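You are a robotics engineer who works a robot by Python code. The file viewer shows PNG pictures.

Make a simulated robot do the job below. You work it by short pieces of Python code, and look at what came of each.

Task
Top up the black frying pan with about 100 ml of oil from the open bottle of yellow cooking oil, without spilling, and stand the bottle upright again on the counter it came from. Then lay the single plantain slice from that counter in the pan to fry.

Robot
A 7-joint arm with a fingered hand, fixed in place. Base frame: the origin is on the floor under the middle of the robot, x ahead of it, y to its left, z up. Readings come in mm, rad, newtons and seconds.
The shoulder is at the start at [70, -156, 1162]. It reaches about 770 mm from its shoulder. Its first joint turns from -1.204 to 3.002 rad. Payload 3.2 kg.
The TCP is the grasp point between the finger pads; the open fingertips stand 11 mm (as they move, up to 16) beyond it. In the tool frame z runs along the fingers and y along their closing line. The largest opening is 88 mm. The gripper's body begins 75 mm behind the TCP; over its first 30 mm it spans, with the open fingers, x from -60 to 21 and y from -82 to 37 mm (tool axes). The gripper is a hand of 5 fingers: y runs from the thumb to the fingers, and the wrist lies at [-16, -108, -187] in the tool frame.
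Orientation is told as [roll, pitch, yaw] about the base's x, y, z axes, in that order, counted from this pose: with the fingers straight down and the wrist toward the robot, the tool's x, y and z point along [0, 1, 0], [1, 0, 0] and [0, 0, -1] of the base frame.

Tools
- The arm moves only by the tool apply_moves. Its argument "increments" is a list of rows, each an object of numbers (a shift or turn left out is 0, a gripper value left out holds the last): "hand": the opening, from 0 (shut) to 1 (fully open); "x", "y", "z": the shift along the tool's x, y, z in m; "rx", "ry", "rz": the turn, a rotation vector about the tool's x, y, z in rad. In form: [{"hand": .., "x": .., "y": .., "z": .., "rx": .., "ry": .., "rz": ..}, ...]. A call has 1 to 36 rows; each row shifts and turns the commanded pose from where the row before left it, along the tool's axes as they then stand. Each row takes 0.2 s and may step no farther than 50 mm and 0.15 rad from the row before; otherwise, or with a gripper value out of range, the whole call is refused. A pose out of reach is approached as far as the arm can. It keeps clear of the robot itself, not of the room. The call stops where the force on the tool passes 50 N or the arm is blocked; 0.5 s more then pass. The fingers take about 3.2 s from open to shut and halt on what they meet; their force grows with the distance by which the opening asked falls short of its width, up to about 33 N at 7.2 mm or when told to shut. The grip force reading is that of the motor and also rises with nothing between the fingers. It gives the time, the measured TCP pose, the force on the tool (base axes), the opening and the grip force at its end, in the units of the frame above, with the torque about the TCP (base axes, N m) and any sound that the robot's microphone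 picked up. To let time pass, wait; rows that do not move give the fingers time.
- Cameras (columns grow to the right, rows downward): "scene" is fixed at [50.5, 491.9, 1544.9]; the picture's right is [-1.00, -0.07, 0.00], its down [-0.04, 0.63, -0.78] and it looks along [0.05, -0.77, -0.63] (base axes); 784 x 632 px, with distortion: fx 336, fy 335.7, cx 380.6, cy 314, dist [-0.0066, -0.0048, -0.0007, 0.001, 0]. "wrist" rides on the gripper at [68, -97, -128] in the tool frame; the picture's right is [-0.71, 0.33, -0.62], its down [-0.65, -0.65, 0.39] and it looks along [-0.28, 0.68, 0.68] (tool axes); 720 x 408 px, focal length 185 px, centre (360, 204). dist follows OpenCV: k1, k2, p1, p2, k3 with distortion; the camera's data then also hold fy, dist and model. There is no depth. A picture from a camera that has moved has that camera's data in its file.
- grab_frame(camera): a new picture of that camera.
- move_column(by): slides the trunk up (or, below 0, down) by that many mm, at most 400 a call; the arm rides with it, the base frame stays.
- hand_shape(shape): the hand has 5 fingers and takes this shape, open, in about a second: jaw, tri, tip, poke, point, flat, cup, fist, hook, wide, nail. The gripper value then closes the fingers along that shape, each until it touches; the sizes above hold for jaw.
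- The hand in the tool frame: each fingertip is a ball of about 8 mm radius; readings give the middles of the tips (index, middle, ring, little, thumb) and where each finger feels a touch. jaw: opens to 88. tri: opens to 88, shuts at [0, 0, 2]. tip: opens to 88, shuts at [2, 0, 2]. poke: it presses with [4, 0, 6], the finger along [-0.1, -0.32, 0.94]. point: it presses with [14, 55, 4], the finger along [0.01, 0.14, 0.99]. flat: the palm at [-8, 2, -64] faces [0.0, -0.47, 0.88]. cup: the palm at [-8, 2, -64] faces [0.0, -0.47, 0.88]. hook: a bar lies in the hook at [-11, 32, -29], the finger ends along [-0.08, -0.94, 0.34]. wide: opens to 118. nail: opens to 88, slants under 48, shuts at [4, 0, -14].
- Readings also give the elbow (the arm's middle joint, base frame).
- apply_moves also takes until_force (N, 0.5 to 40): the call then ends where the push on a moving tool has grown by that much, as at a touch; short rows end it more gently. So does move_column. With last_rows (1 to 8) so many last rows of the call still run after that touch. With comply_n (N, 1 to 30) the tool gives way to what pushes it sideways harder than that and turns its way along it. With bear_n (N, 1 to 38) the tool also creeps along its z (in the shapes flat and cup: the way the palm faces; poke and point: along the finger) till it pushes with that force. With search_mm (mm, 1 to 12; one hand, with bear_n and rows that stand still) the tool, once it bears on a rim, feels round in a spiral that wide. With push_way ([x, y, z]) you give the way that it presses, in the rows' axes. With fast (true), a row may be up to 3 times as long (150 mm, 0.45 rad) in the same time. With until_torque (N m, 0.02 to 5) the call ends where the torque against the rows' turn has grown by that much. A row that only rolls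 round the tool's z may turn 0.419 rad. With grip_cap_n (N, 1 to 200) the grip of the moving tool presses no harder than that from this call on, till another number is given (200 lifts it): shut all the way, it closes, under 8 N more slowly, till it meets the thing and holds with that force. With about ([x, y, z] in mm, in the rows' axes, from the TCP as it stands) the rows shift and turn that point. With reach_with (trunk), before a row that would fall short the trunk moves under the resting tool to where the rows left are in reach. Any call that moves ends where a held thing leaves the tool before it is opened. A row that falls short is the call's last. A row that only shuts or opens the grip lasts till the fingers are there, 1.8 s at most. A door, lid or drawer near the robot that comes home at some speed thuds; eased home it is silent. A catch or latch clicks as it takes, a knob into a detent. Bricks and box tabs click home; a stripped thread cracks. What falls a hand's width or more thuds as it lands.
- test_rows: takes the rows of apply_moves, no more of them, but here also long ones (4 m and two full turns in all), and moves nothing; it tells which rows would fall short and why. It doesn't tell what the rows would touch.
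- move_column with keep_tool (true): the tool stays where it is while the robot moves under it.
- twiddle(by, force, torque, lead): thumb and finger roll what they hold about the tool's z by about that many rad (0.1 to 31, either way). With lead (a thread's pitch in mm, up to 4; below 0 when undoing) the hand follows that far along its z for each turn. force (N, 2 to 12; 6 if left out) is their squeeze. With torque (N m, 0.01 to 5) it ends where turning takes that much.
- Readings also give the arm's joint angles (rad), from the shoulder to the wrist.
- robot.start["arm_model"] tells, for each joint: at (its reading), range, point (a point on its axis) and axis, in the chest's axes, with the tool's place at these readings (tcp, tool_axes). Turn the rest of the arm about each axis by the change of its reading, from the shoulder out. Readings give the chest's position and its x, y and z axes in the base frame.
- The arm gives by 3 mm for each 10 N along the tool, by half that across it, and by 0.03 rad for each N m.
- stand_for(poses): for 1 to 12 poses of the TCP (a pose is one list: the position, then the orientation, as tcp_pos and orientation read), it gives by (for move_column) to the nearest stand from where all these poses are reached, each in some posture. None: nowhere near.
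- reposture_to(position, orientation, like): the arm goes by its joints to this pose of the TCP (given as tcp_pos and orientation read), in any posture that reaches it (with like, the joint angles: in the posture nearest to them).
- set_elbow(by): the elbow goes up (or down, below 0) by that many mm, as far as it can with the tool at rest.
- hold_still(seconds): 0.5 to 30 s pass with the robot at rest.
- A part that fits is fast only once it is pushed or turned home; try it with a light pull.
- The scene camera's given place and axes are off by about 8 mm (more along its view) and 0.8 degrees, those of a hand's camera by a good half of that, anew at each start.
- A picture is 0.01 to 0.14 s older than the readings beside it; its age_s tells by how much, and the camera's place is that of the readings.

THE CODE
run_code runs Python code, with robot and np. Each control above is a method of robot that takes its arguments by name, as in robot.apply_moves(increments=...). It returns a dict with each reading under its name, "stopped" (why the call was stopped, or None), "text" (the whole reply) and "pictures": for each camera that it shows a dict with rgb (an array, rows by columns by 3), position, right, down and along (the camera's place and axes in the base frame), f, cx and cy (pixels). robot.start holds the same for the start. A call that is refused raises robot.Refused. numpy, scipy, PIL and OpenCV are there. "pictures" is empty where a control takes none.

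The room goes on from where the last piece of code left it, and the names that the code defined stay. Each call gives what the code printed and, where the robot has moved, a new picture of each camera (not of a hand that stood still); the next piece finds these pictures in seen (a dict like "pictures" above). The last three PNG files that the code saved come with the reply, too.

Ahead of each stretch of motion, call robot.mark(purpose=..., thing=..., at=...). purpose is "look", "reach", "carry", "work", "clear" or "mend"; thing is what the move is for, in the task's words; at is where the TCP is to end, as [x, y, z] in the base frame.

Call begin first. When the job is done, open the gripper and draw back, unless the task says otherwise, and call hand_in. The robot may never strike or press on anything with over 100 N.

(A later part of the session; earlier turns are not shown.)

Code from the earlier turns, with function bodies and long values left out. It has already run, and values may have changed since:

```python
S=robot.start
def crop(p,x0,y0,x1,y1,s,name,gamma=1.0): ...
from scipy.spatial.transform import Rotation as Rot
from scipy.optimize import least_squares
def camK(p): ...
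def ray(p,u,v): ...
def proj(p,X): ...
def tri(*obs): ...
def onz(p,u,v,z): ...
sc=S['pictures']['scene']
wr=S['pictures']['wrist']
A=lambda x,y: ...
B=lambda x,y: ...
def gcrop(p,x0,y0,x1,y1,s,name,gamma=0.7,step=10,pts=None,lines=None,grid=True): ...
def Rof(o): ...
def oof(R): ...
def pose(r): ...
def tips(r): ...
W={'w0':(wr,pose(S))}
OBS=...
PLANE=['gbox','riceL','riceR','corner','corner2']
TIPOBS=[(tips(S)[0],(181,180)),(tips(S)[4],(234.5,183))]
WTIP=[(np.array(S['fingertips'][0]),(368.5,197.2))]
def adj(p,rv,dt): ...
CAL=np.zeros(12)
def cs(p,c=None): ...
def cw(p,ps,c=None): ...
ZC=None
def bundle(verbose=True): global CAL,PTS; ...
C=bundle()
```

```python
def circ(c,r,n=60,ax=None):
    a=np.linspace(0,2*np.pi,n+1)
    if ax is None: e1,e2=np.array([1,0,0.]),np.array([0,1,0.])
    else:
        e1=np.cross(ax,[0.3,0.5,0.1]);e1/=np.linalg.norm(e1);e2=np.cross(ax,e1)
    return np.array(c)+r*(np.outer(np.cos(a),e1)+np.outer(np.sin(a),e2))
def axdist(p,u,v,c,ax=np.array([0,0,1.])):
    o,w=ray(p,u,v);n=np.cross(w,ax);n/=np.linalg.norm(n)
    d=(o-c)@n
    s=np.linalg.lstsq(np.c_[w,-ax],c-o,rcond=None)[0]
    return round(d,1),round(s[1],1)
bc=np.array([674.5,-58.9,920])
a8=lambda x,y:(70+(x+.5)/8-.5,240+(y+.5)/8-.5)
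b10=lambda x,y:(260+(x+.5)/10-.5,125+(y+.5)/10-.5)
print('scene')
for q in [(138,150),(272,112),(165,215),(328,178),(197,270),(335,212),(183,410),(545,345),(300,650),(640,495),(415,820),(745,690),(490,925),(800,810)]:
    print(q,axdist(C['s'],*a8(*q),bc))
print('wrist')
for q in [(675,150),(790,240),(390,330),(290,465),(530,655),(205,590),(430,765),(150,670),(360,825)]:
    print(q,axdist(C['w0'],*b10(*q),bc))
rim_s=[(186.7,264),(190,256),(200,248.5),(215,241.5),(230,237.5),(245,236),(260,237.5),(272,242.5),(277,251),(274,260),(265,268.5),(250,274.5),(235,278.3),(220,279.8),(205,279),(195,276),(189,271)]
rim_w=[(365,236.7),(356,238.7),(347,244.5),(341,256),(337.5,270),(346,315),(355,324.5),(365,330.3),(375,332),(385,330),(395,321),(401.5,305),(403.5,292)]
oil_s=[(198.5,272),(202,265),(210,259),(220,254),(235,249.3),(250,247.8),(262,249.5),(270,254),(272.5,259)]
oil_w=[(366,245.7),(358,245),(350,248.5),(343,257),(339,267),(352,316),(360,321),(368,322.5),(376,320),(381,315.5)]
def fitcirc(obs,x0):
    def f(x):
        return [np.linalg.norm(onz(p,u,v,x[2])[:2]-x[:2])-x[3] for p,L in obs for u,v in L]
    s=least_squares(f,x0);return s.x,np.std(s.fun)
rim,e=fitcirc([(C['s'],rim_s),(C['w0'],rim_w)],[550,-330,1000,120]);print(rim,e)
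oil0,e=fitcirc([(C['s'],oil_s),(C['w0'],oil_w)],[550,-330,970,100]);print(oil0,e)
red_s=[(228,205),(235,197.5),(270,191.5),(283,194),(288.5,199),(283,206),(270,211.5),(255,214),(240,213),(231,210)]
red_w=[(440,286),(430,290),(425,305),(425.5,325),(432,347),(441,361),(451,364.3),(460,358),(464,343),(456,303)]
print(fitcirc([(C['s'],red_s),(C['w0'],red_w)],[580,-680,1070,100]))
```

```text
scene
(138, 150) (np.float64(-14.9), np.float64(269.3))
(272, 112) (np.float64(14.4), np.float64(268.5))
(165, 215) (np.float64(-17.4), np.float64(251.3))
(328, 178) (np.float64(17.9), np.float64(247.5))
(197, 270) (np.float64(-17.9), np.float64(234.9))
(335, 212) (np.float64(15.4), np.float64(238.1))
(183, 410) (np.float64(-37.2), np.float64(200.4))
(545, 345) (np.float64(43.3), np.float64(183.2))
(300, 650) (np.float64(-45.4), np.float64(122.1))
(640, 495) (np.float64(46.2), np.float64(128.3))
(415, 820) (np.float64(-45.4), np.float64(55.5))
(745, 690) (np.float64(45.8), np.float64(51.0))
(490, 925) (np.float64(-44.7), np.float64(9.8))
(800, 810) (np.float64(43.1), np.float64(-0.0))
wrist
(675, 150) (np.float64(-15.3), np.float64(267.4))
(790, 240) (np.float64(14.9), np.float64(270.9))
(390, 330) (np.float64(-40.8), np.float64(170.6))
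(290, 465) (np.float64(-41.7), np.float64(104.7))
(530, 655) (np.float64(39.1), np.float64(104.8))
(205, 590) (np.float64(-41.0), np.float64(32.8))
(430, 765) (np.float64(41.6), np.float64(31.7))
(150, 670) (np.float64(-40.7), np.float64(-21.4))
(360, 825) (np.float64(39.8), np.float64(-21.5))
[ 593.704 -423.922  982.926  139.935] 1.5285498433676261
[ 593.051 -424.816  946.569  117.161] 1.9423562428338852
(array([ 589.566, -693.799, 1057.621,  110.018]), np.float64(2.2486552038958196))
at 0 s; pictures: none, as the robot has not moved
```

```python
lt_s=[a8(*q) for q in [(300,633),(350,643),(420,645),(480,632),(540,600),(590,552),(632,500)]]
lb_s=[a8(*q) for q in [(430,828),(480,838),(550,842),(600,835),(660,800),(710,755),(742,712)]]
bt_s=[a8(*q) for q in [(500,935),(560,952),(640,956),(700,935),(760,885),(798,830)]]
lt_w=[b10(*q) for q in [(302,480),(320,525),(360,570),(420,612),(480,645),(520,655)]]
lb_w=[b10(*q) for q in [(202,615),(210,655),(240,700),(290,735),(350,770),(395,783),(420,772)]]
bt_w=[b10(*q) for q in [(147,690),(165,740),(210,785),(270,822),(320,838),(350,830)]]
def srad(th,a,b,n): return (np.abs(np.cos(th)/a)**n+np.abs(np.sin(th)/b)**n)**(-1/n)
def f(x):
    cx,cy,a,n,yaw,z1,z2,b=x;r=[]
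    for z,obs in[(z1,[(C['s'],lt_s),(C['w0'],lt_w)]),(z2,[(C['s'],lb_s),(C['w0'],lb_w)])]:
        for p,L in obs:
            for u,v in L:
                d=onz(p,u,v,z)[:2]-[cx,cy]
                r.append(np.linalg.norm(d)-srad(np.arctan2(d[1],d[0])-yaw,a,b,n))
    th=np.linspace(0,2*np.pi,720);P=np.c_[cx+srad(th-yaw,a,b,n)*np.cos(th),cy+srad(th-yaw,a,b,n)*np.sin(th)]
    for p,L in[(C['s'],[a8(*q) for q in[(300,650),(640,495),(415,820),(745,690)]]),(C['w0'],[b10(*q) for q in[(290,465),(530,655),(205,590),(430,765)]])]:
        for u,v in L:
            o,w=ray(p,u,v);nn=np.array([w[1],-w[0]]);nn/=np.linalg.norm(nn)
            d=(P-o[:2])@nn
            r.append(d.min() if abs(d.min())<abs(d.max()) else d.max())
    r+=[(cx-674.5)/1.5,(cy+58.9)/1.5,(a-b)/2]
    return r
s=least_squares(f,[674,-59,40,3,0,1045,975,40]);print(s.x,np.std(s.fun));BOT=s.x
def bring(z,k=1,c=None):
    cx,cy,a,n,yaw,z1,z2,b=BOT
    if c is not None: cx,cy=c[:2]
    th=np.linspace(0,2*np.pi,80);r=k*srad(th-yaw,a,b,n)
    return np.c_[cx+r*np.cos(th),cy+r*np.sin(th),np.full(80,z)]
Ls=[bring(z) for z in(922,BOT[5],BOT[6],1110)]+[circ([BOT[0],BOT[1],1188.5],14.7)]
gcrop(sc,70,240,190,370,8,'a.png',lines=[proj(C['s'],L) for L in Ls])
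gcrop(wr,260,125,360,220,10,'b.png',lines=[proj(C['w0'],L) for L in Ls])
```

```text
[ 675.032  -59.287   39.58     3.073   -0.002 1051.577  972.604   40.448] 1.119432009983465
at 0 s; pictures: a.png, b.png
```

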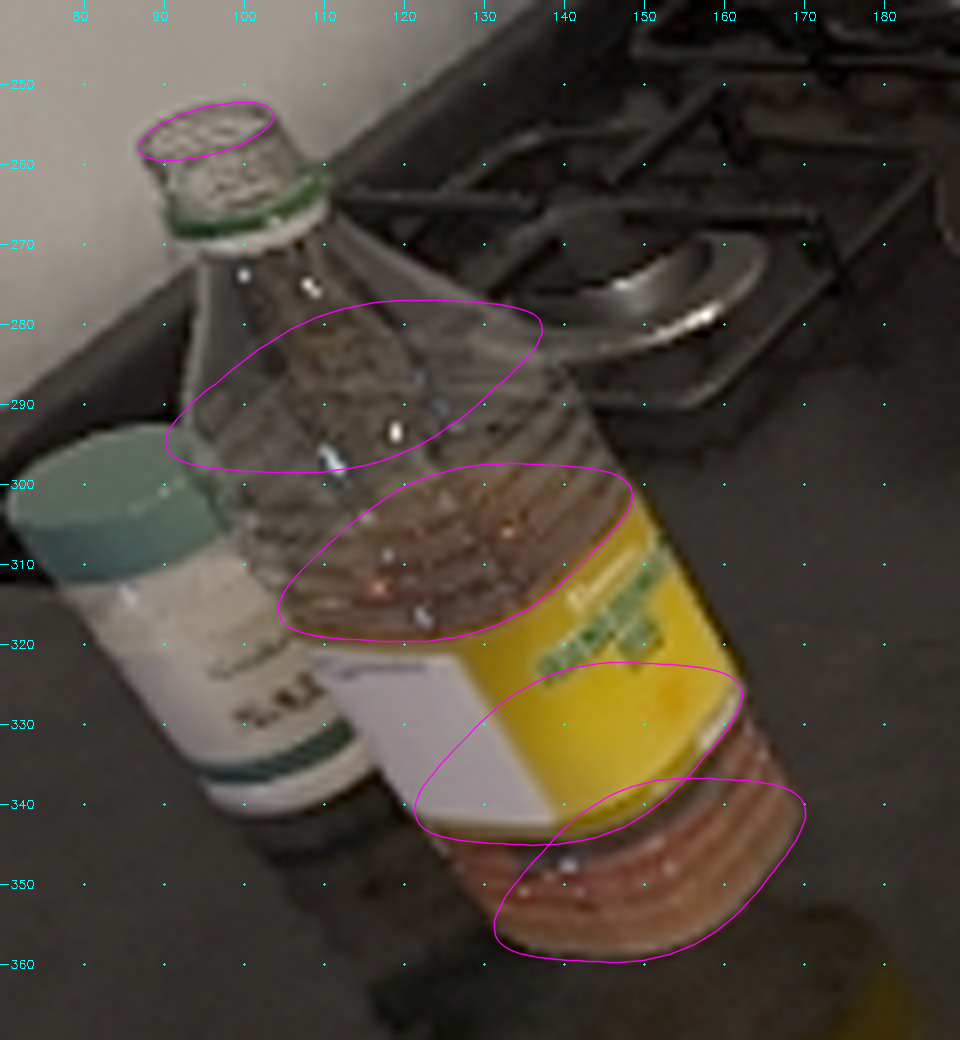

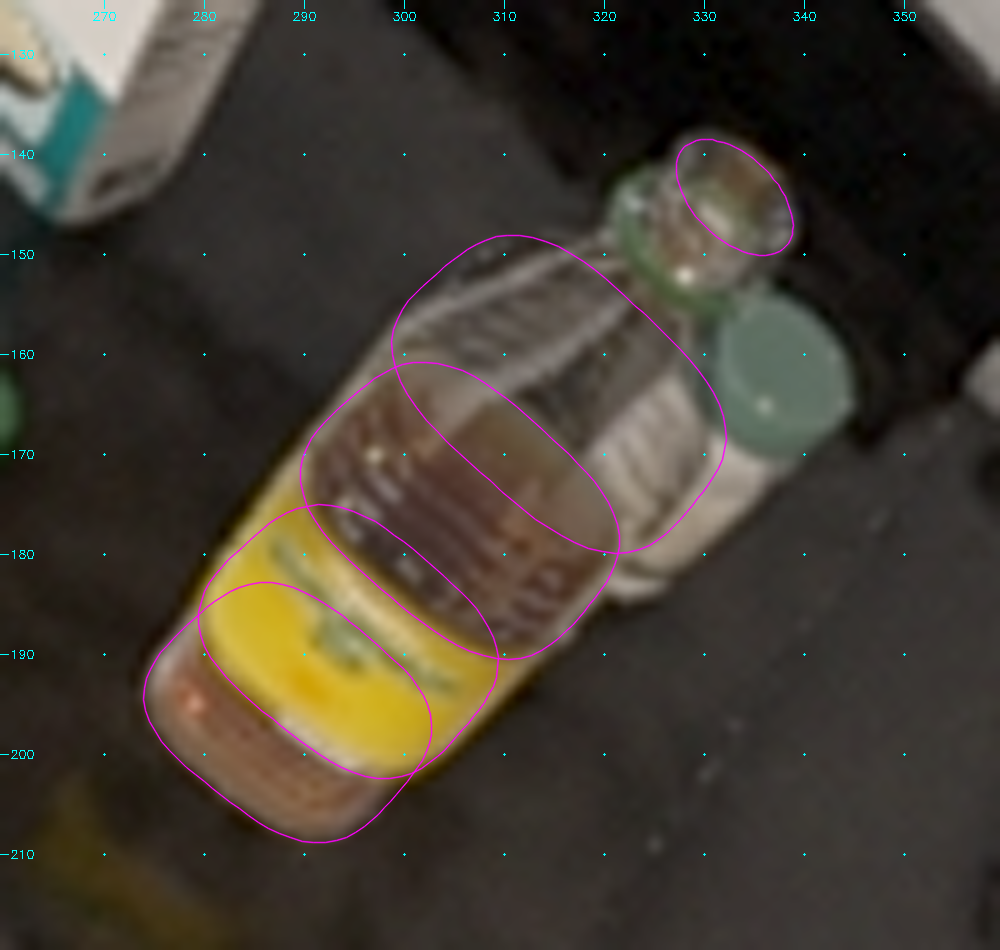

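```python
g=robot.grab_frame(camera='wrist');print({k:v for k,v in g.items() if k!='pictures'})
r=robot.hold_still(seconds=1.0);print(r['text'])
AM=S['arm_model']
q_at=np.array(AM['at']);QR=np.array(AM['range']);JP=np.array(AM['point']);JA=np.array(AM['axis']);JA/=np.linalg.norm(JA,axis=1)[:,None]
def fk(q,ch=None):
    ch=np.array(S['chest position']) if ch is None else ch
    R=np.eye(3);t=np.zeros(3);pts=[];axs=[]
    for i in range(7):
        pts.append(R@JP[i]+t+ch);axs.append(R@JA[i])
        Ri=Rot.from_rotvec(JA[i]*(q[i]-q_at[i])).as_matrix()
        t=t+R@(JP[i]-Ri@JP[i]);R=R@Ri
    return R@np.array(AM['tcp'])+t+ch,R@np.array(AM['tool_axes']).T,np.array(pts),np.array(axs)
def ik(p,R,q0,ch=None,w=0.5):
    def f(q):
        t,Rq,_,_=fk(q,ch)
        return np.r_[t-p,300*Rot.from_matrix(Rq@R.T).as_rotvec(),w*(q-q0)]
    s=least_squares(f,np.clip(q0,QR[:,0]+.02,QR[:,1]-.02),bounds=(QR[:,0]+.01,QR[:,1]-.01))
    return s.x,np.linalg.norm(s.fun[:6])
def rows_from(path,p0,R0_,hands=None):
    rows=[];p,R=p0,R0_
    for i,(pn,Rn) in enumerate(path):
        d=R.T@(pn-p)/1000;rv=Rot.from_matrix(R.T@Rn).as_rotvec()
        row=dict(x=float(d[0]),y=float(d[1]),z=float(d[2]),rx=float(rv[0]),ry=float(rv[1]),rz=float(rv[2]))
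        if hands is not None and hands[i] is not None: row['hand']=float(hands[i])
        rows.append(row);p,R=pn,Rn
    return rows
def slerp(Ra,Rb,s): return Ra@Rot.from_rotvec(s*Rot.from_matrix(Ra.T@Rb).as_rotvec()).as_matrix()
RG=np.array([[0,0,1],[0,-1,0],[1,0,0.]]).T
print(oof(RG),np.linalg.det(RG))
p0,Rs=pose(S)
print('angle',np.degrees(np.linalg.norm(Rot.from_matrix(Rs.T@RG).as_rotvec())))
pre=np.array([580,-59,1045.]);pg=np.array([683,-59,1035.])
Rx=lambda d:Rot.from_rotvec([np.radians(d),0,0]).as_matrix()
Ry=lambda d:Rot.from_rotvec([0,np.radians(d),0]).as_matrix()
Rz=lambda d:Rot.from_rotvec([0,0,np.radians(d)]).as_matrix()
pp=np.array([605,-235,1085.]);RP=Rx(90)@RG
t=robot.test_rows(increments=rows_from([(pre,RG),(pg,RG),(pg+[0,0,60],RG),(pp,RP)],p0,Rs));print(t)
q=np.array(S['joint angles'])
for (pa,Ra),(pb,Rb),n in[((p0,Rs),(pre,RG),10),((pre,RG),(pg,RG),2),((pg,RG),(pp,RP),6)]:
    for s_ in np.linspace(0,1,n+1)[1:]:
        q,e=ik(pa+(pb-pa)*s_,slerp(Ra,Rb,s_),q);P=fk(q)[2]
        print(q.round(2),round(e,1),P[3].round(),P[5].round())
    print()
```

```text
{'stopped': None, 'text': 'taken', 'taken': ''}
time_s: 1.0
tcp_pos: [430.6, -139.7, 1318.2]
orientation: [0.003, -0.003, -0.003]
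contact_force: [1.0, -0.4, 1.1]
mean force: [-0.14, -0.13, -0.08]
moment: [0.02, 0.01, 0.01]
width: 87.8
gripper_force: 0.1
shape: jaw
fingertips: [[8.8, 50.1, -1.5], [-10.0, 51.8, 2.8], [-27.9, 50.8, -0.7], [-46.1, 46.5, -20.6], [-0.3, -52.8, 2.3]]
joint angles: [2.648, 0.88, 1.386, 1.6, 1.847, 1.712, -2.424]
elbow: [161.6, -332.4, 1318.0]
trunk travel left (down, up): [-787.0, 53.0]
chest position: [0.7, -1.2, 1161.2]
chest axes: [[1.0, 0.0, -0.0004], [0.0, 1.0, 0.0013], [0.0004, -0.0013, 1.0]]
[ 1.571  0.    -1.571] 1.0
angle 119.70263067807943
{'stopped': None, 'text': 'every row is in reach\nfingertips at the last pose, as now bent (base frame): [[604.0, -242.0, 1035.0], [608.0, -223.0, 1033.0], [604.0, -205.0, 1034.0], [585.0, -187.0, 1038.0], [607.0, -233.0, 1138.0]]', 'every row is in reach': '', 'fingertips at the last pose, as now bent (base frame)': [[604.0, -242.0, 1035.0], [608.0, -223.0, 1033.0], [604.0, -205.0, 1034.0], [585.0, -187.0, 1038.0], [607.0, -233.0, 1138.0]], 'pictures': {}}
[ 2.64  1.01  1.36  1.82  1.74  1.56 -2.17] 0.0 [ 151. -351. 1295.] [ 313. -155. 1460.]
[ 2.61  1.11  1.33  2.02  1.58  1.44 -1.9 ] 0.0 [ 144. -366. 1275.] [ 306. -149. 1413.]
[ 2.56  1.18  1.28  2.19  1.37  1.34 -1.59] 0.0 [ 143. -374. 1258.] [ 301. -137. 1362.]
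[ 2.49  1.19  1.22  2.32  1.1   1.31 -1.24] 0.0 [ 148. -377. 1248.] [ 300. -121. 1311.]
[ 2.38  1.14  1.16  2.39  0.81  1.34 -0.87] 0.0 [ 166. -371. 1246.] [ 304. -100. 1259.]
[ 2.24  1.02  1.11  2.39  0.55  1.46 -0.5 ] 0.0 [ 197. -354. 1246.] [ 311.  -75. 1208.]
[ 2.08  0.85  1.08  2.32  0.36  1.62 -0.18] 0.0 [ 236. -326. 1240.] [ 324.  -47. 1158.]
[1.92 0.67 1.07 2.17 0.26 1.78 0.08] 0.0 [ 272. -291. 1221.] [ 342.  -16. 1111.]
[1.75 0.5  1.09 1.97 0.2  1.91 0.29] 0.0 [ 299. -253. 1191.] [ 366.   16. 1068.]
[1.6  0.34 1.13 1.72 0.17 1.98 0.48] 0.0 [ 313. -215. 1157.] [ 393.   49. 1029.]

[1.57 0.27 1.13 1.47 0.17 1.81 0.45] 0.0 [ 317. -196. 1150.] [ 445.   49. 1024.]
[1.52 0.15 1.14 1.15 0.17 1.62 0.42] 0.0 [ 319. -167. 1138.] [ 496.   49. 1019.]

[1.56 0.34 1.25 1.39 0.23 1.61 0.54] 0.0 [ 313. -213. 1150.] [ 483.   20. 1056.]
[1.57 0.53 1.36 1.58 0.31 1.56 0.65] 0.0 [ 298. -258. 1156.] [ 470.  -16. 1092.]
[1.57 0.73 1.46 1.74 0.41 1.46 0.75] 0.0 [ 275. -300. 1159.] [ 457.  -59. 1125.]
[1.56 0.92 1.56 1.86 0.55 1.33 0.82] 0.0 [ 243. -336. 1160.] [ 444. -108. 1154.]
[1.55 1.11 1.64 1.94 0.73 1.16 0.86] 0.0 [ 206. -365. 1161.] [ 431. -162. 1177.]
[1.55 1.29 1.69 1.97 0.95 0.97 0.86] 0.0 [ 166. -386. 1163.] [ 418. -219. 1193.]
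at 1 s; pictures: scene, wrist
```

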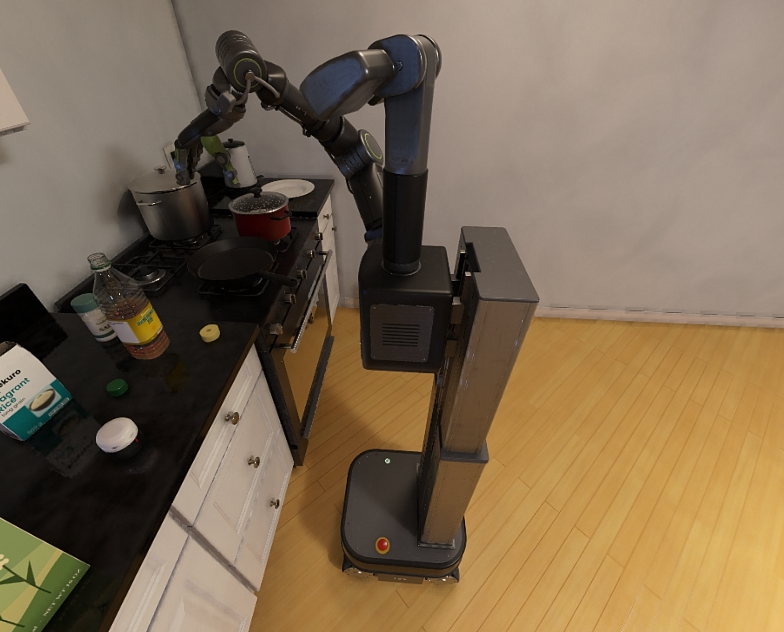

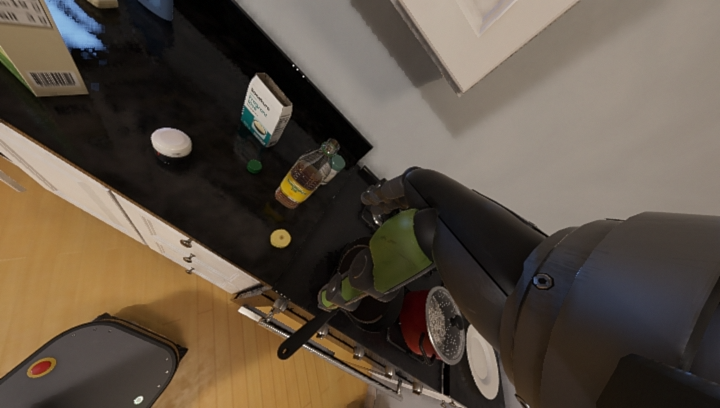

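```python
FL=[]
def weigh(n,sec,tag):
    global r
    out=[]
    for i in range(n):
        r=robot.hold_still(seconds=sec);out.append(r['mean force']+r['moment']);FL.append((tag,r['time_s'],sec,r['mean force'],r['moment']))
    out=np.array(out);print(tag,'\n',out,'\nmean',out.mean(0),'sd',out.std(0,ddof=1) if n>1 else '');return out.mean(0)
weigh(6,1.0,'empty')
```

```text
empty 
 [[-0.12  0.1   0.18  0.02  0.01  0.  ]
 [ 0.05 -0.41  0.01 -0.01  0.01  0.02]
 [-0.1  -0.19  0.17  0.   -0.02  0.03]
 [ 0.06 -0.24 -0.18  0.03  0.01  0.03]
 [ 0.03 -0.06 -0.11 -0.04  0.02  0.04]
 [ 0.24 -0.14 -0.07 -0.02  0.01  0.  ]] 
mean [ 0.027 -0.157 -0.    -0.003  0.007  0.02 ] sd [0.13  0.172 0.149 0.026 0.014 0.017]
at 7 s; pictures: scene, wrist
```

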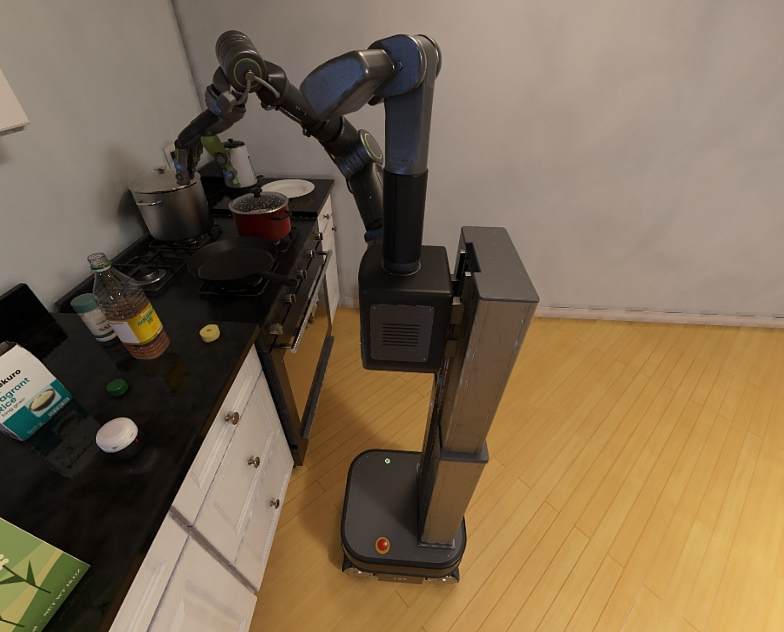

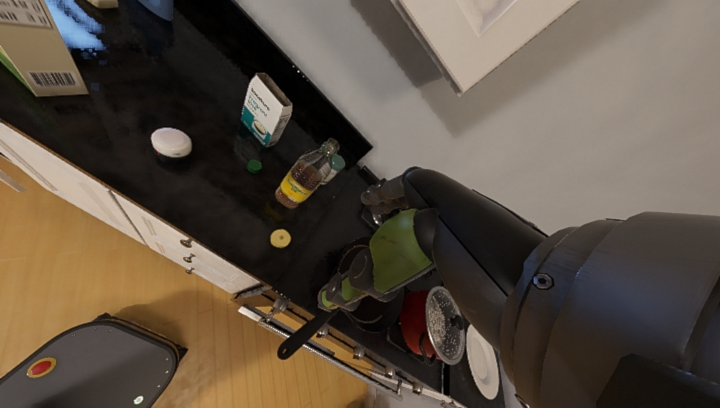

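```python
def ease(s): return s*s*(3-2*s)
def show(r,keys=('time_s','stopped','tcp_pos','orientation','contact_force','mean force','moment','width','gripper_force','fingertips','joint angles','elbow')):
    print(r['text'])
CMD=[np.array([430.8,-139.8,1318.2]),Rof([0.002,-0.004,-0.003])]
def go(path,hands=None,test=False,**kw):
    global r
    rows=rows_from(path,CMD[0],CMD[1],hands)
    if test: 
        print(robot.test_rows(increments=rows)['text']);return
    r=robot.apply_moves(increments=rows,**kw)
    if r['stopped']: CMD[:]=pose(r);print('STOPPED',r['stopped'])
    else: CMD[:]=[np.array(path[-1][0],float),path[-1][1]]
    return r
def bez(P,s):
    P=[np.array(p,float) for p in P]
    while len(P)>1: P=[a+(b-a)*s for a,b in zip(P[:-1],P[1:])]
    return P[0]
def curve(P,Rb,n,rs=(0,1)):
    return [(bez([CMD[0]]+list(P),ease(s)),slerp(CMD[1],Rb,ease(np.clip((s-rs[0])/(rs[1]-rs[0]),0,1)))) for s in np.linspace(0,1,n+1)[1:]]
robot.mark(purpose='reach',thing='bottle of yellow cooking oil',at=[683,-59,1035])
r=robot.hand_shape(shape='wide');show(r)
path=curve([[490,-85,1100],[585,-62,1048]],Rz(4)@RG,22)
go(path,test=True)
r=go(path);show(r)
```

```text
time_s: 7.9
tcp_pos: [430.6, -139.7, 1318.2]
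orientation: [0.003, -0.003, -0.003]
contact_force: [-0.2, 0.1, -0.3]
moment: [-0.05, -0.01, 0.0]
width: 117.8
gripper_force: 0.0
shape: wide
fingertips: [[8.5, 64.1, -11.7], [-10.2, 64.9, -4.7], [-28.2, 65.4, -9.5], [-48.8, 56.1, -27.2], [0.7, -66.9, -3.9]]
joint angles: [2.648, 0.88, 1.386, 1.6, 1.847, 1.712, -2.424]
elbow: [161.6, -332.4, 1318.0]
trunk travel left (down, up): [-787.0, 53.0]
chest position: [0.7, -1.2, 1161.2]
chest axes: [[1.0, 0.0, -0.0004], [0.0, 1.0, 0.0013], [0.0004, -0.0013, 1.0]]
every row is in reach
fingertips at the last pose, as now bent (base frame): [[579.0, -125.0, 1057.0], [584.0, -126.0, 1038.0], [581.0, -126.0, 1020.0], [563.0, -118.0, 1000.0], [577.0, 6.0, 1048.0]]
time_s: 13.3
tcp_pos: [585.5, -60.1, 1048.6]
orientation: [1.571, -0.001, -1.499]
contact_force: [0.4, -0.1, 0.3]
moment: [0.01, 0.03, -0.01]
width: 117.8
gripper_force: 0.0
shape: wide
fingertips: [[9.0, 64.4, -11.0], [-9.9, 65.3, -6.2], [-27.2, 66.1, -11.0], [-49.6, 60.7, -30.0], [0.1, -67.7, -3.9]]
joint angles: [1.627, 0.391, 1.107, 1.77, 0.131, 1.911, 0.471]
elbow: [309.4, -225.6, 1163.6]
joints allow a turn about the tool's z of: [6.283, -2.793]
trunk travel left (down, up): [-787.0, 53.0]
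chest position: [0.3, -1.0, 1162.4]
chest axes: [[1.0, 0.0, -0.0009], [0.0, 1.0, 0.0008], [0.0009, -0.0008, 1.0]]
at 13 s; pictures: scene, wrist
```

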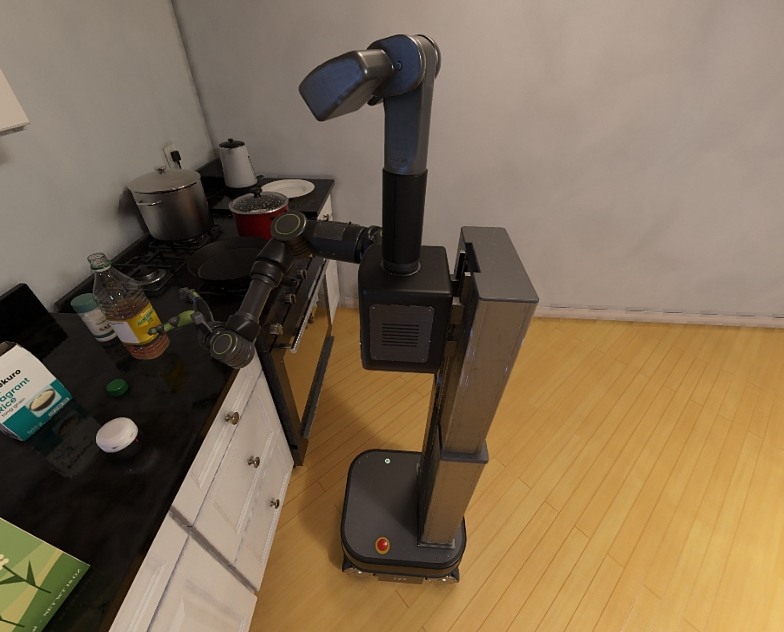

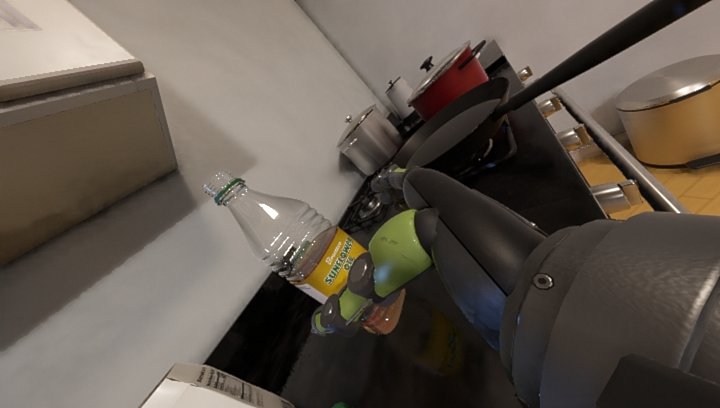

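```python
W['w1']=(seen['wrist'],pose(r));r1=r;sc1=seen['scene']
c1=cw(*W['w1'])
print({k:v for k,v in seen['wrist'].items() if k!='rgb'})
gcrop(c1,190,155,420,345,5,'a.png',lines=[proj(c1,L) for L in Ls],pts=proj(c1,tips(r)))
gcrop(c1,380,20,560,190,6,'b.png',lines=[proj(c1,circ(rim[:3],rim[3])),proj(c1,circ(oil0[:3],oil0[3]))],pts=proj(c1,[PTS['rknob'],PTS['corner2']]))
gcrop(sc1,110,260,270,380,7,'c.png',pts=proj(C['s'],tips(r)))
for n in PTS: print(n,proj(c1,PTS[n]))
```

```text
{'position': array([ 451.1,   27.3, 1115.4]), 'right': array([-0.6  , -0.376, -0.706]), 'down': array([ 0.34,  0.68, -0.65]), 'along': array([ 0.725, -0.63 , -0.28 ]), 'f': 184.6, 'cx': 360.0, 'cy': 204.0, 'age_s': 0.035}
gbox [[ 401.017 -326.309]]
riceL [[228.293 570.299]]
riceR [[299.048 422.746]]
riceT [[161.96  376.448]]
timer [[  997.318 75982.359]]
k1 [[953.52  801.732]]
k2 [[886.187 715.805]]
k3 [[861.741 682.362]]
dot [[466.015 247.377]]
cap [[336.314 425.359]]
estop [[-969.57  -650.005]]
led [[2795.65  1052.678]]
sc1 [[-1942.657 -1499.316]]
sc2 [[-6943.511 -5146.073]]
sc3 [[12521.622  8620.849]]
sc4 [[1452.4   681.27]]
sc5 [[1514.893  653.55 ]]
sc6 [[1768.274  703.317]]
hole [[724.073 -43.553]]
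corner [[591.097 188.546]]
mouth [[213.826 176.062]]
salt [[300.103 249.015]]
rknob [[425.127  57.584]]
corner2 [[503.277  53.542]]
at 13 s; pictures: a.png, b.png, c.png
```

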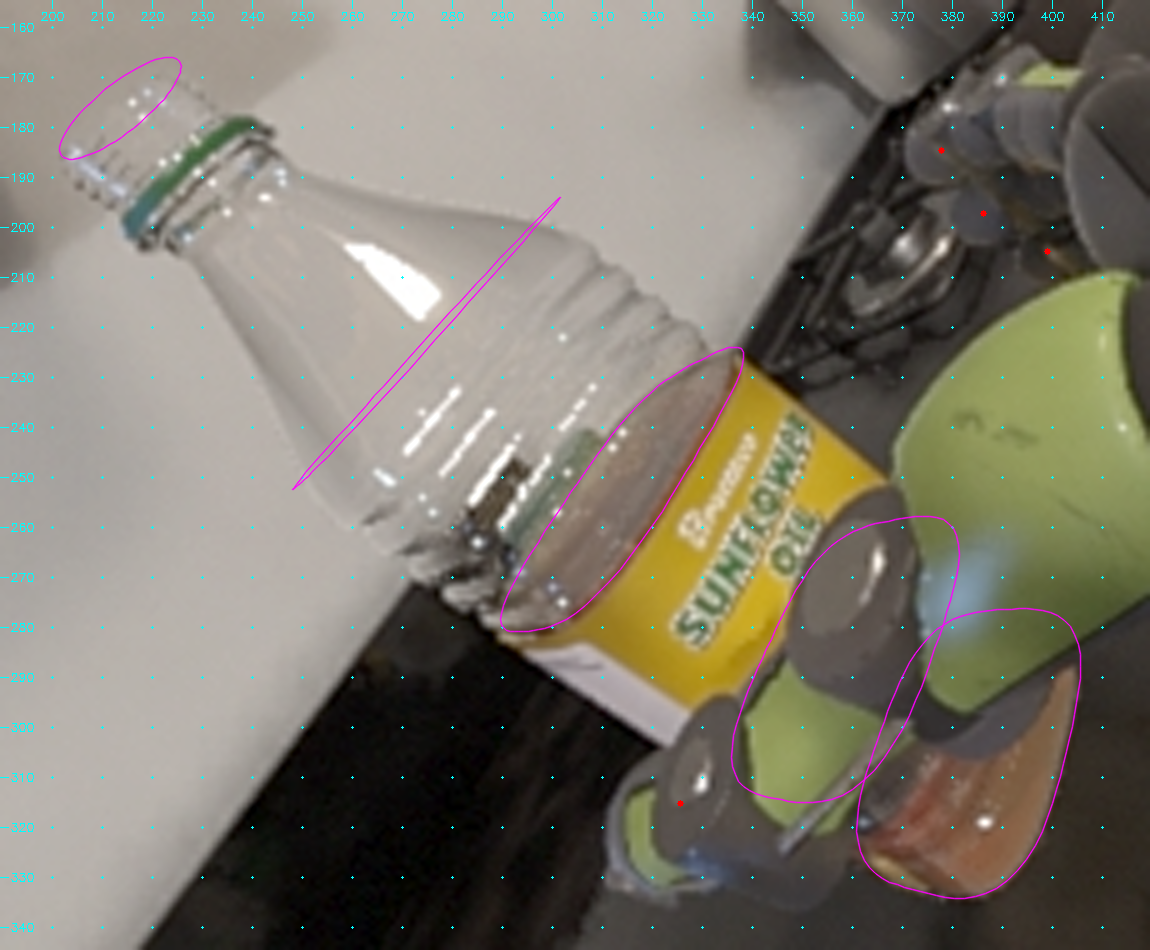

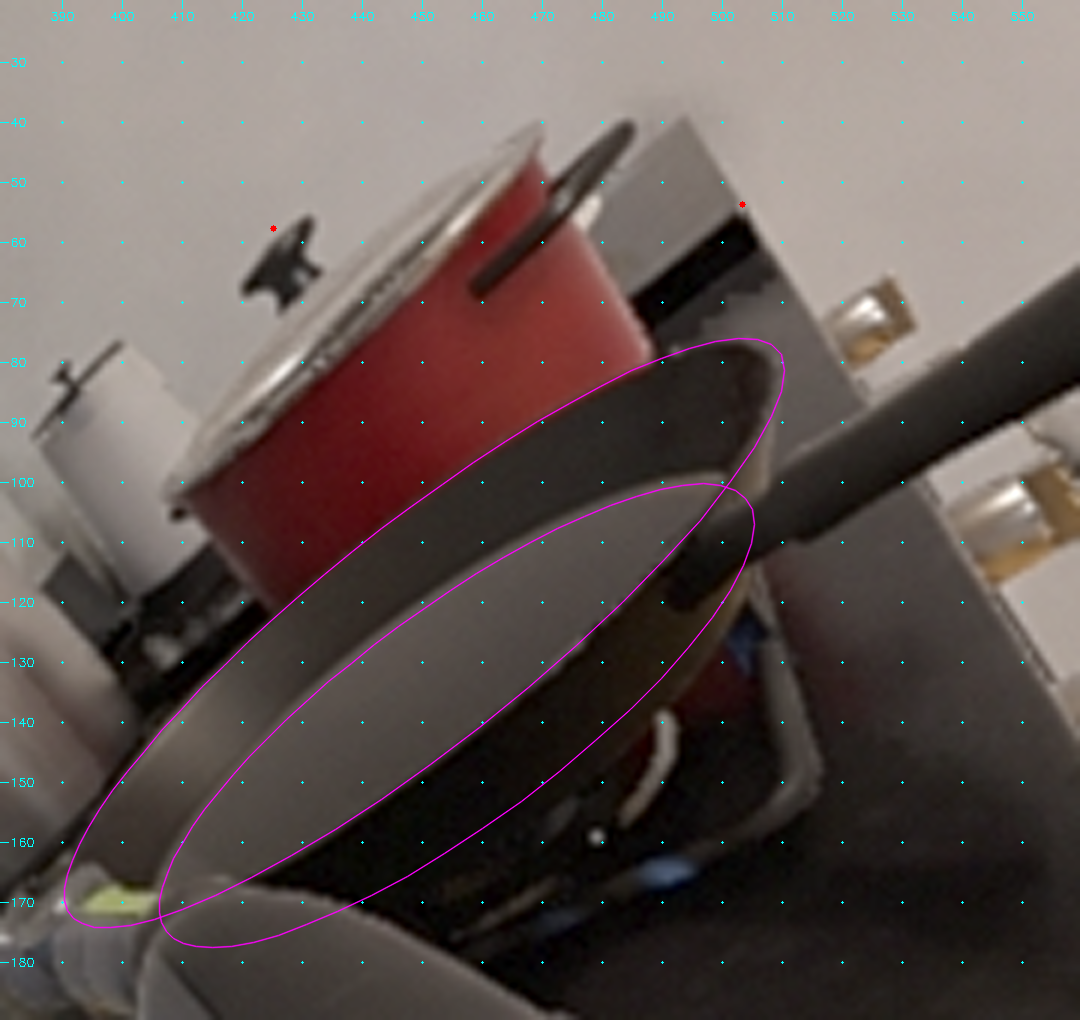

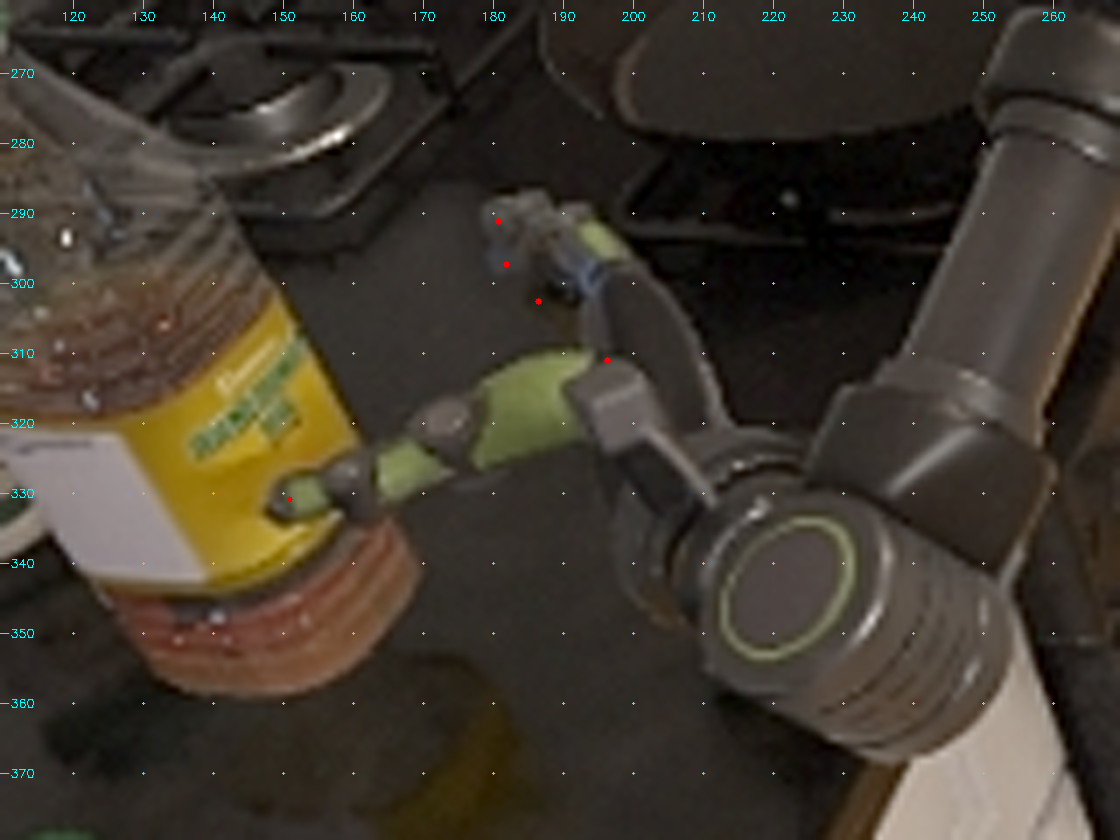

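```python
OBS['mouth']['w1']=(213.3,177.3)
OBS['corner2']['w1']=(503,55)
OBS['rknob']={'s':(255.6,189.3),'w0':(458.5,322),'w1':(425.5,61.3)}
OBS['lab']={'s':(127,321.5),'w1':(306.5,283.3)}
OBS['potknob']={'s':(159.7,168.3),'w1':(347,118)}
TIPOBS+=[(tips(r1)[0],(181.3,290.8)),(tips(r1)[4],(151,331))]
C=bundle()
c1=C['w1']
lt_1=[(337,226),(333,238),(326,251),(318,264.5),(310,274.5),(303,280),(296,282.5)]
def f(x):
    cx,cy,a,n,yaw,z1,z2,b=x;r=[]
    for z,obs in[(z1,[(C['s'],lt_s),(C['w0'],lt_w),(c1,lt_1)]),(z2,[(C['s'],lb_s),(C['w0'],lb_w)])]:
        for p,L in obs:
            for u,v in L:
                d=onz(p,u,v,z)[:2]-[cx,cy]
                r.append((np.linalg.norm(d)-srad(np.arctan2(d[1],d[0])-yaw,a,b,n))*0.6)
    th=np.linspace(0,2*np.pi,720);P=np.c_[cx+srad(th-yaw,a,b,n)*np.cos(th),cy+srad(th-yaw,a,b,n)*np.sin(th)]
    for p,L in[(C['s'],[a8(*q) for q in[(300,650),(640,495),(415,820),(745,690)]]),(C['w0'],[b10(*q) for q in[(290,465),(530,655),(205,590),(430,765)]]),(c1,[(340,226.5),(366,250),(294,285),(320,303)])]:
        for u,v in L:
            o,w=ray(p,u,v);nn=np.array([w[1],-w[0]]);nn/=np.linalg.norm(nn)
            d=(P-o[:2])@nn
            r.append(d.min() if abs(d.min())<abs(d.max()) else d.max())
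    r+=[(cx-PTS['mouth'][0])/1.5,(cy-PTS['mouth'][1])/1.5,(a-b)/2]
    return r
s=least_squares(f,BOT);print(s.x,np.std(s.fun));BOT=s.x
bc=np.array([BOT[0],BOT[1],920])
for q in [(201.5,186.5),(225,168),(214,200),(240,177.5),(228,206),(248,188),(238,227),(265,194),(248,248),(285,197.5),(257,257.5),(300,200),(266,264),(308,204),(315,209),(329,219)]:
    print(q,axdist(c1,*q,bc))
rim_1=[(400,146.5),(425,122),(450,102),(470,89),(490,79),(503,76.5),(508.5,82),(505,94),(485,119.5),(460,140),(435,158)]
oil_1=[(415,152),(430,136),(450,119.5),(470,107),(485,100.5),(497,98.3)]
rim,e=fitcirc([(C['s'],rim_s),(C['w0'],rim_w),(c1,rim_1)],rim);print(rim,e)
oil0,e=fitcirc([(C['s'],oil_s),(C['w0'],oil_w),(c1,oil_1)],oil0);print(oil0,e)
```

```text
cal [ 0.011  0.005  0.006 -1.093  3.655 -9.81   0.005 -0.002 -0.003 -0.4    2.672 -1.725] zc 918.9201973435395 4.358917607931055 cost 6.762116940501221
gbox [499.5 389.  918.9] [3.6 3.  4.5] [0.1, 0.1]
riceL [780.7 207.1 919.5] [5.  2.6 4.5] [0.2, 0.3]
riceR [764.5  98.8 919. ] [4.7 2.8 4.4] [0.2, 0.4]
riceT [ 768.6  105.  1089.3] [4.6 2.5 3.4] [0.3, 0.7]
timer [534.3 198.4 946.2] [3.2 2.4 4.1] [0.1, 0.1]
k1 [442.2  49.1 804.7] [2.8 2.8 5.3] [0.1, 0.1]
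k2 [443.1  48.9 577.8] [3.3 3.5 7.9] [0.3, 0.3]
k3 [442.9  48.4 277. ] [ 4.2  4.5 12.2] [0.4, 0.7]
dot [ 547.1 -118.2  937.9] [3.1 3.3 4.5] [0.1, 0.2]
cap [671.6  69.7 935.6] [3.9 2.7 4.4] [0.1, 0.1]
estop [ 65.5 139.5 254.2] [ 4.1  4.1 11.4] [0.1, 0.1]
led [  67.  -145.5  258.3] [ 4.1  5.  11.7] [0.1, 0.1]
sc1 [146.7 153.9 252. ] [ 3.8  4.1 11.6] [0.1, 0.1]
sc2 [177.1 124.  252.2] [ 3.8  4.1 11.6] [0.2, 0.2]
sc3 [187.7  85.5 259.7] [ 3.7  4.2 11.6] [0.2, 0.2]
sc4 [ 177.  -130.8  254. ] [ 3.7  5.1 12.2] [0.3, 0.3]
sc5 [ 147.9 -159.2  252.4] [ 3.7  5.2 12. ] [0.1, 0.1]
sc6 [ 110.6 -169.5  255. ] [ 3.9  5.2 12. ] [0.3, 0.2]
hole [ 343.7 -245.  1019.9] [2.1 3.6 4.1] [0.1, 0.1]
corner [ 441.3 -179.2  918.3] [2.5 3.7 4.5] [0.6, 0.3]
mouth [ 675.1  -58.1 1188.2] [2.8 2.4 1.9] [0.2, 0.3, 0.1]
salt [ 828.  -101.  1034.8] [5.4 3.7 4.2] [0.2, 0.3]
rknob [ 592.6 -695.7 1101.4] [3.2 9.1 3.3] [0.4, 0.3, 0.1]
corner2 [ 444.6 -943.2  918.8] [ 2.7 12.6  4.5] [0.1, 0.1, 0.0]
lab [ 650.3  -18.7 1046.6] [3.8 2.4 2.9] [0.0, 0.0]
potknob [ 922.5 -682.1 1172.2] [ 9.  13.9  3.4] [0.0, 0.1]
[ 675.382  -58.176   39.137    3.278    0.024 1051.024  972.079   40.208] 0.7466120004895165
(201.5, 186.5) (np.float64(-14.0), np.float64(268.5))
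(225, 168) (np.float64(14.7), np.float64(267.5))
(214, 200) (np.float64(-17.6), np.float64(251.3))
(240, 177.5) (np.float64(16.5), np.float64(250.7))
(228, 206) (np.float64(-14.4), np.float64(238.0))
(248, 188) (np.float64(12.9), np.float64(237.5))
(238, 227) (np.float64(-25.6), np.float64(215.8))
(265, 194) (np.float64(19.2), np.float64(220.3))
(248, 248) (np.float64(-36.8), np.float64(193.4))
(285, 197.5) (np.float64(30.4), np.float64(201.5))
(257, 257.5) (np.float64(-39.6), np.float64(179.8))
(300, 200) (np.float64(39.3), np.float64(186.8))
(266, 264) (np.float64(-40.0), np.float64(167.8))
(308, 204) (np.float64(41.8), np.float64(176.4))
(315, 209) (np.float64(42.6), np.float64(165.9))
(329, 219) (np.float64(44.2), np.float64(144.1))
[ 592.127 -417.672  986.882  139.093] 3.326230316633227
[ 586.601 -414.436  954.99   113.451] 2.650955804220169
at 13 s; pictures: none, as the robot has not moved
```

```python
def intool(p,u,v,ps,xt=5):
    t,R=ps;o,w=ray(p,u,v);o=R.T@(o-t);w=R.T@w;return (o+w*(xt-o[0])/w[0]).round(0)
for q in [(200,137),(204,146),(213,156),(217,165),(223,171),(230,181),(186,147),(193,143),(199,137),(186,160),(186,170),(188,180),(174,143),(175,165),(176,180)]:
    print(q,intool(C['s'],*q,W['w0'][1]))
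# pouring model
prof_z=[0,2,8,170,185,200,218,235,268];prof_r=[0,33,38.5,38.5,36.5,29.5,21,13,13];prof_n=[3.2,3.2,3.2,3.2,3,2.6,2.2,2,2]
g=np.arange(-40,40.1,1.0);zz=np.arange(2.5,268,1.0)
GX,GY,GZ=np.meshgrid(g,g,zz,indexing='ij')
rr=np.interp(GZ,prof_z,prof_r);nn=np.interp(GZ,prof_z,prof_n)
ins=(np.abs(GX/rr)**nn+np.abs(GY/rr)**nn)<=1
VX,VZ=GX[ins],GZ[ins];print('cap',len(VX)/1000,'to 130',(VZ<130).sum()/1000)
def Vhold(th,h=0):
    th=np.radians(th);H=(VZ-268)*np.cos(th)-(VX-13)*np.sin(th);return (H<h).sum()/1000
for th in range(72,93,2): print(th,[round(Vhold(th,h)) for h in(0,3,6,9,12)])
```

```text
(200, 137) [  5. -13. -78.]
(204, 146) [  5. -15. -63.]
(213, 156) [  5. -27. -47.]
(217, 165) [  5. -30. -31.]
(223, 171) [  5. -38. -21.]
(230, 181) [  5. -47.  -2.]
(186, 147) [  5.  20. -61.]
(193, 143) [  5.   4. -68.]
(199, 137) [  5. -11. -78.]
(186, 160) [  5.  28. -38.]
(186, 170) [  5.  35. -20.]
(188, 180) [ 5. 37. -2.]
(174, 143) [  5.  40. -67.]
(175, 165) [  5.  53. -29.]
(176, 180) [ 5. 62. -1.]
cap 1093.114 to 130 676.256
72 [988, 1012, 1034, 1053, 1069]
74 [956, 984, 1010, 1033, 1053]
76 [914, 947, 978, 1007, 1031]
78 [856, 897, 935, 970, 1001]
80 [778, 826, 873, 917, 956]
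82 [689, 740, 790, 840, 888]
84 [597, 649, 700, 752, 803]
86 [506, 557, 609, 661, 713]
88 [415, 466, 517, 569, 621]
90 [333, 383, 434, 486, 537]
92 [236, 284, 335, 386, 438]
at 13 s; pictures: none, as the robot has not moved
```

```python
RG1=Rz(1)@RG
pg=np.array([680,-58.2,1036.])
robot.mark(purpose='reach',thing='bottle of yellow cooking oil',at=pg.tolist())
CMD[:]=pose(r)
path=curve([[620,-59,1038],pg],RG1,9,rs=(0,.7))
r=go(path);show(r)
cc=cw(r['pictures']['wrist'],pose(r))
Ls=[bring(z) for z in(921,BOT[5],BOT[6])]+[circ([BOT[0],BOT[1],1188.2],14.5)]
gcrop(cc,120,100,460,400,3,'a.png',lines=[proj(cc,L) for L in Ls],step=20)
assert not r['stopped'] and abs(r['tcp_pos'][1]+58.2)<3
r=robot.apply_moves(increments=[{'hand':0.0}]+[{}]*3,grip_cap_n=26);show(r)
```

```text
time_s: 15.4
tcp_pos: [680.5, -58.8, 1035.5]
orientation: [1.57, 0.002, -1.553]
contact_force: [0.0, 0.6, 1.0]
moment: [0.02, -0.03, -0.02]
width: 117.8
gripper_force: 0.0
shape: wide
fingertips: [[9.0, 64.4, -11.0], [-9.9, 65.3, -6.2], [-27.2, 66.1, -11.0], [-49.6, 60.7, -30.0], [0.1, -67.7, -3.9]]
joint angles: [1.539, 0.171, 1.127, 1.201, 0.166, 1.628, 0.431]
elbow: [316.3, -172.1, 1142.2]
joints allow a turn about the tool's z of: [2.967, -3.316]
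trunk travel left (down, up): [-787.0, 53.0]
chest position: [0.6, -0.7, 1162.4]
chest axes: [[1.0, 0.0, -0.0012], [0.0, 1.0, 0.0005], [0.0012, -0.0005, 1.0]]
Traceback (most recent call last):
  File "code15", line 8, in <module>
    cc=cw(r['pictures']['wrist'],pose(r))
          ~~~~~~~~~~~~~^^^^^^^^^
KeyError: 'wrist'
at 15 s; pictures: scene, wrist
```

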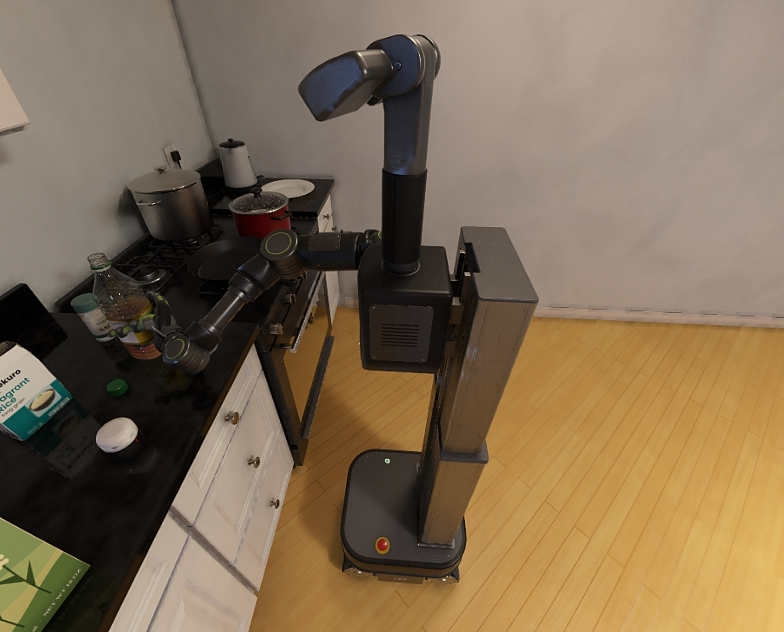

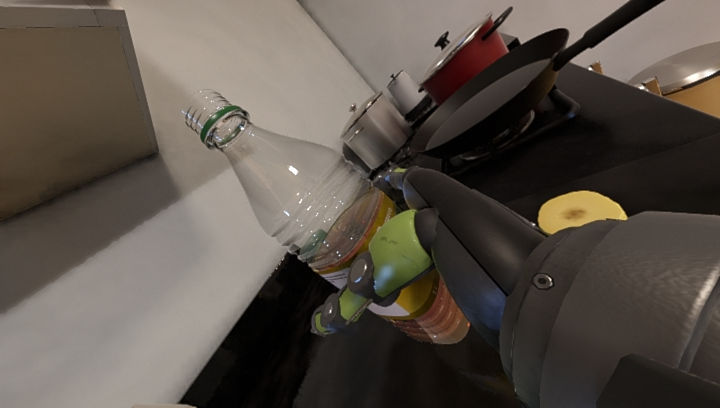

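```python
W['w2']=(seen['wrist'],pose(r));r2=r
cc=cw(*W['w2'])
Ls=[bring(z) for z in(921,BOT[5],BOT[6])]+[circ([BOT[0],BOT[1],1188.2],14.5)]
gcrop(cc,160,70,490,360,4,'a.png',lines=[proj(cc,L) for L in Ls],step=20)
gcrop(cc,390,0,660,250,4,'b.png',lines=[proj(cc,circ(rim[:3],rim[3])),proj(cc,circ(oil0[:3],oil0[3]))],pts=proj(cc,[PTS['rknob'],PTS['dot']]),step=20)
```

```text
at 15 s; pictures: a.png, b.png
```

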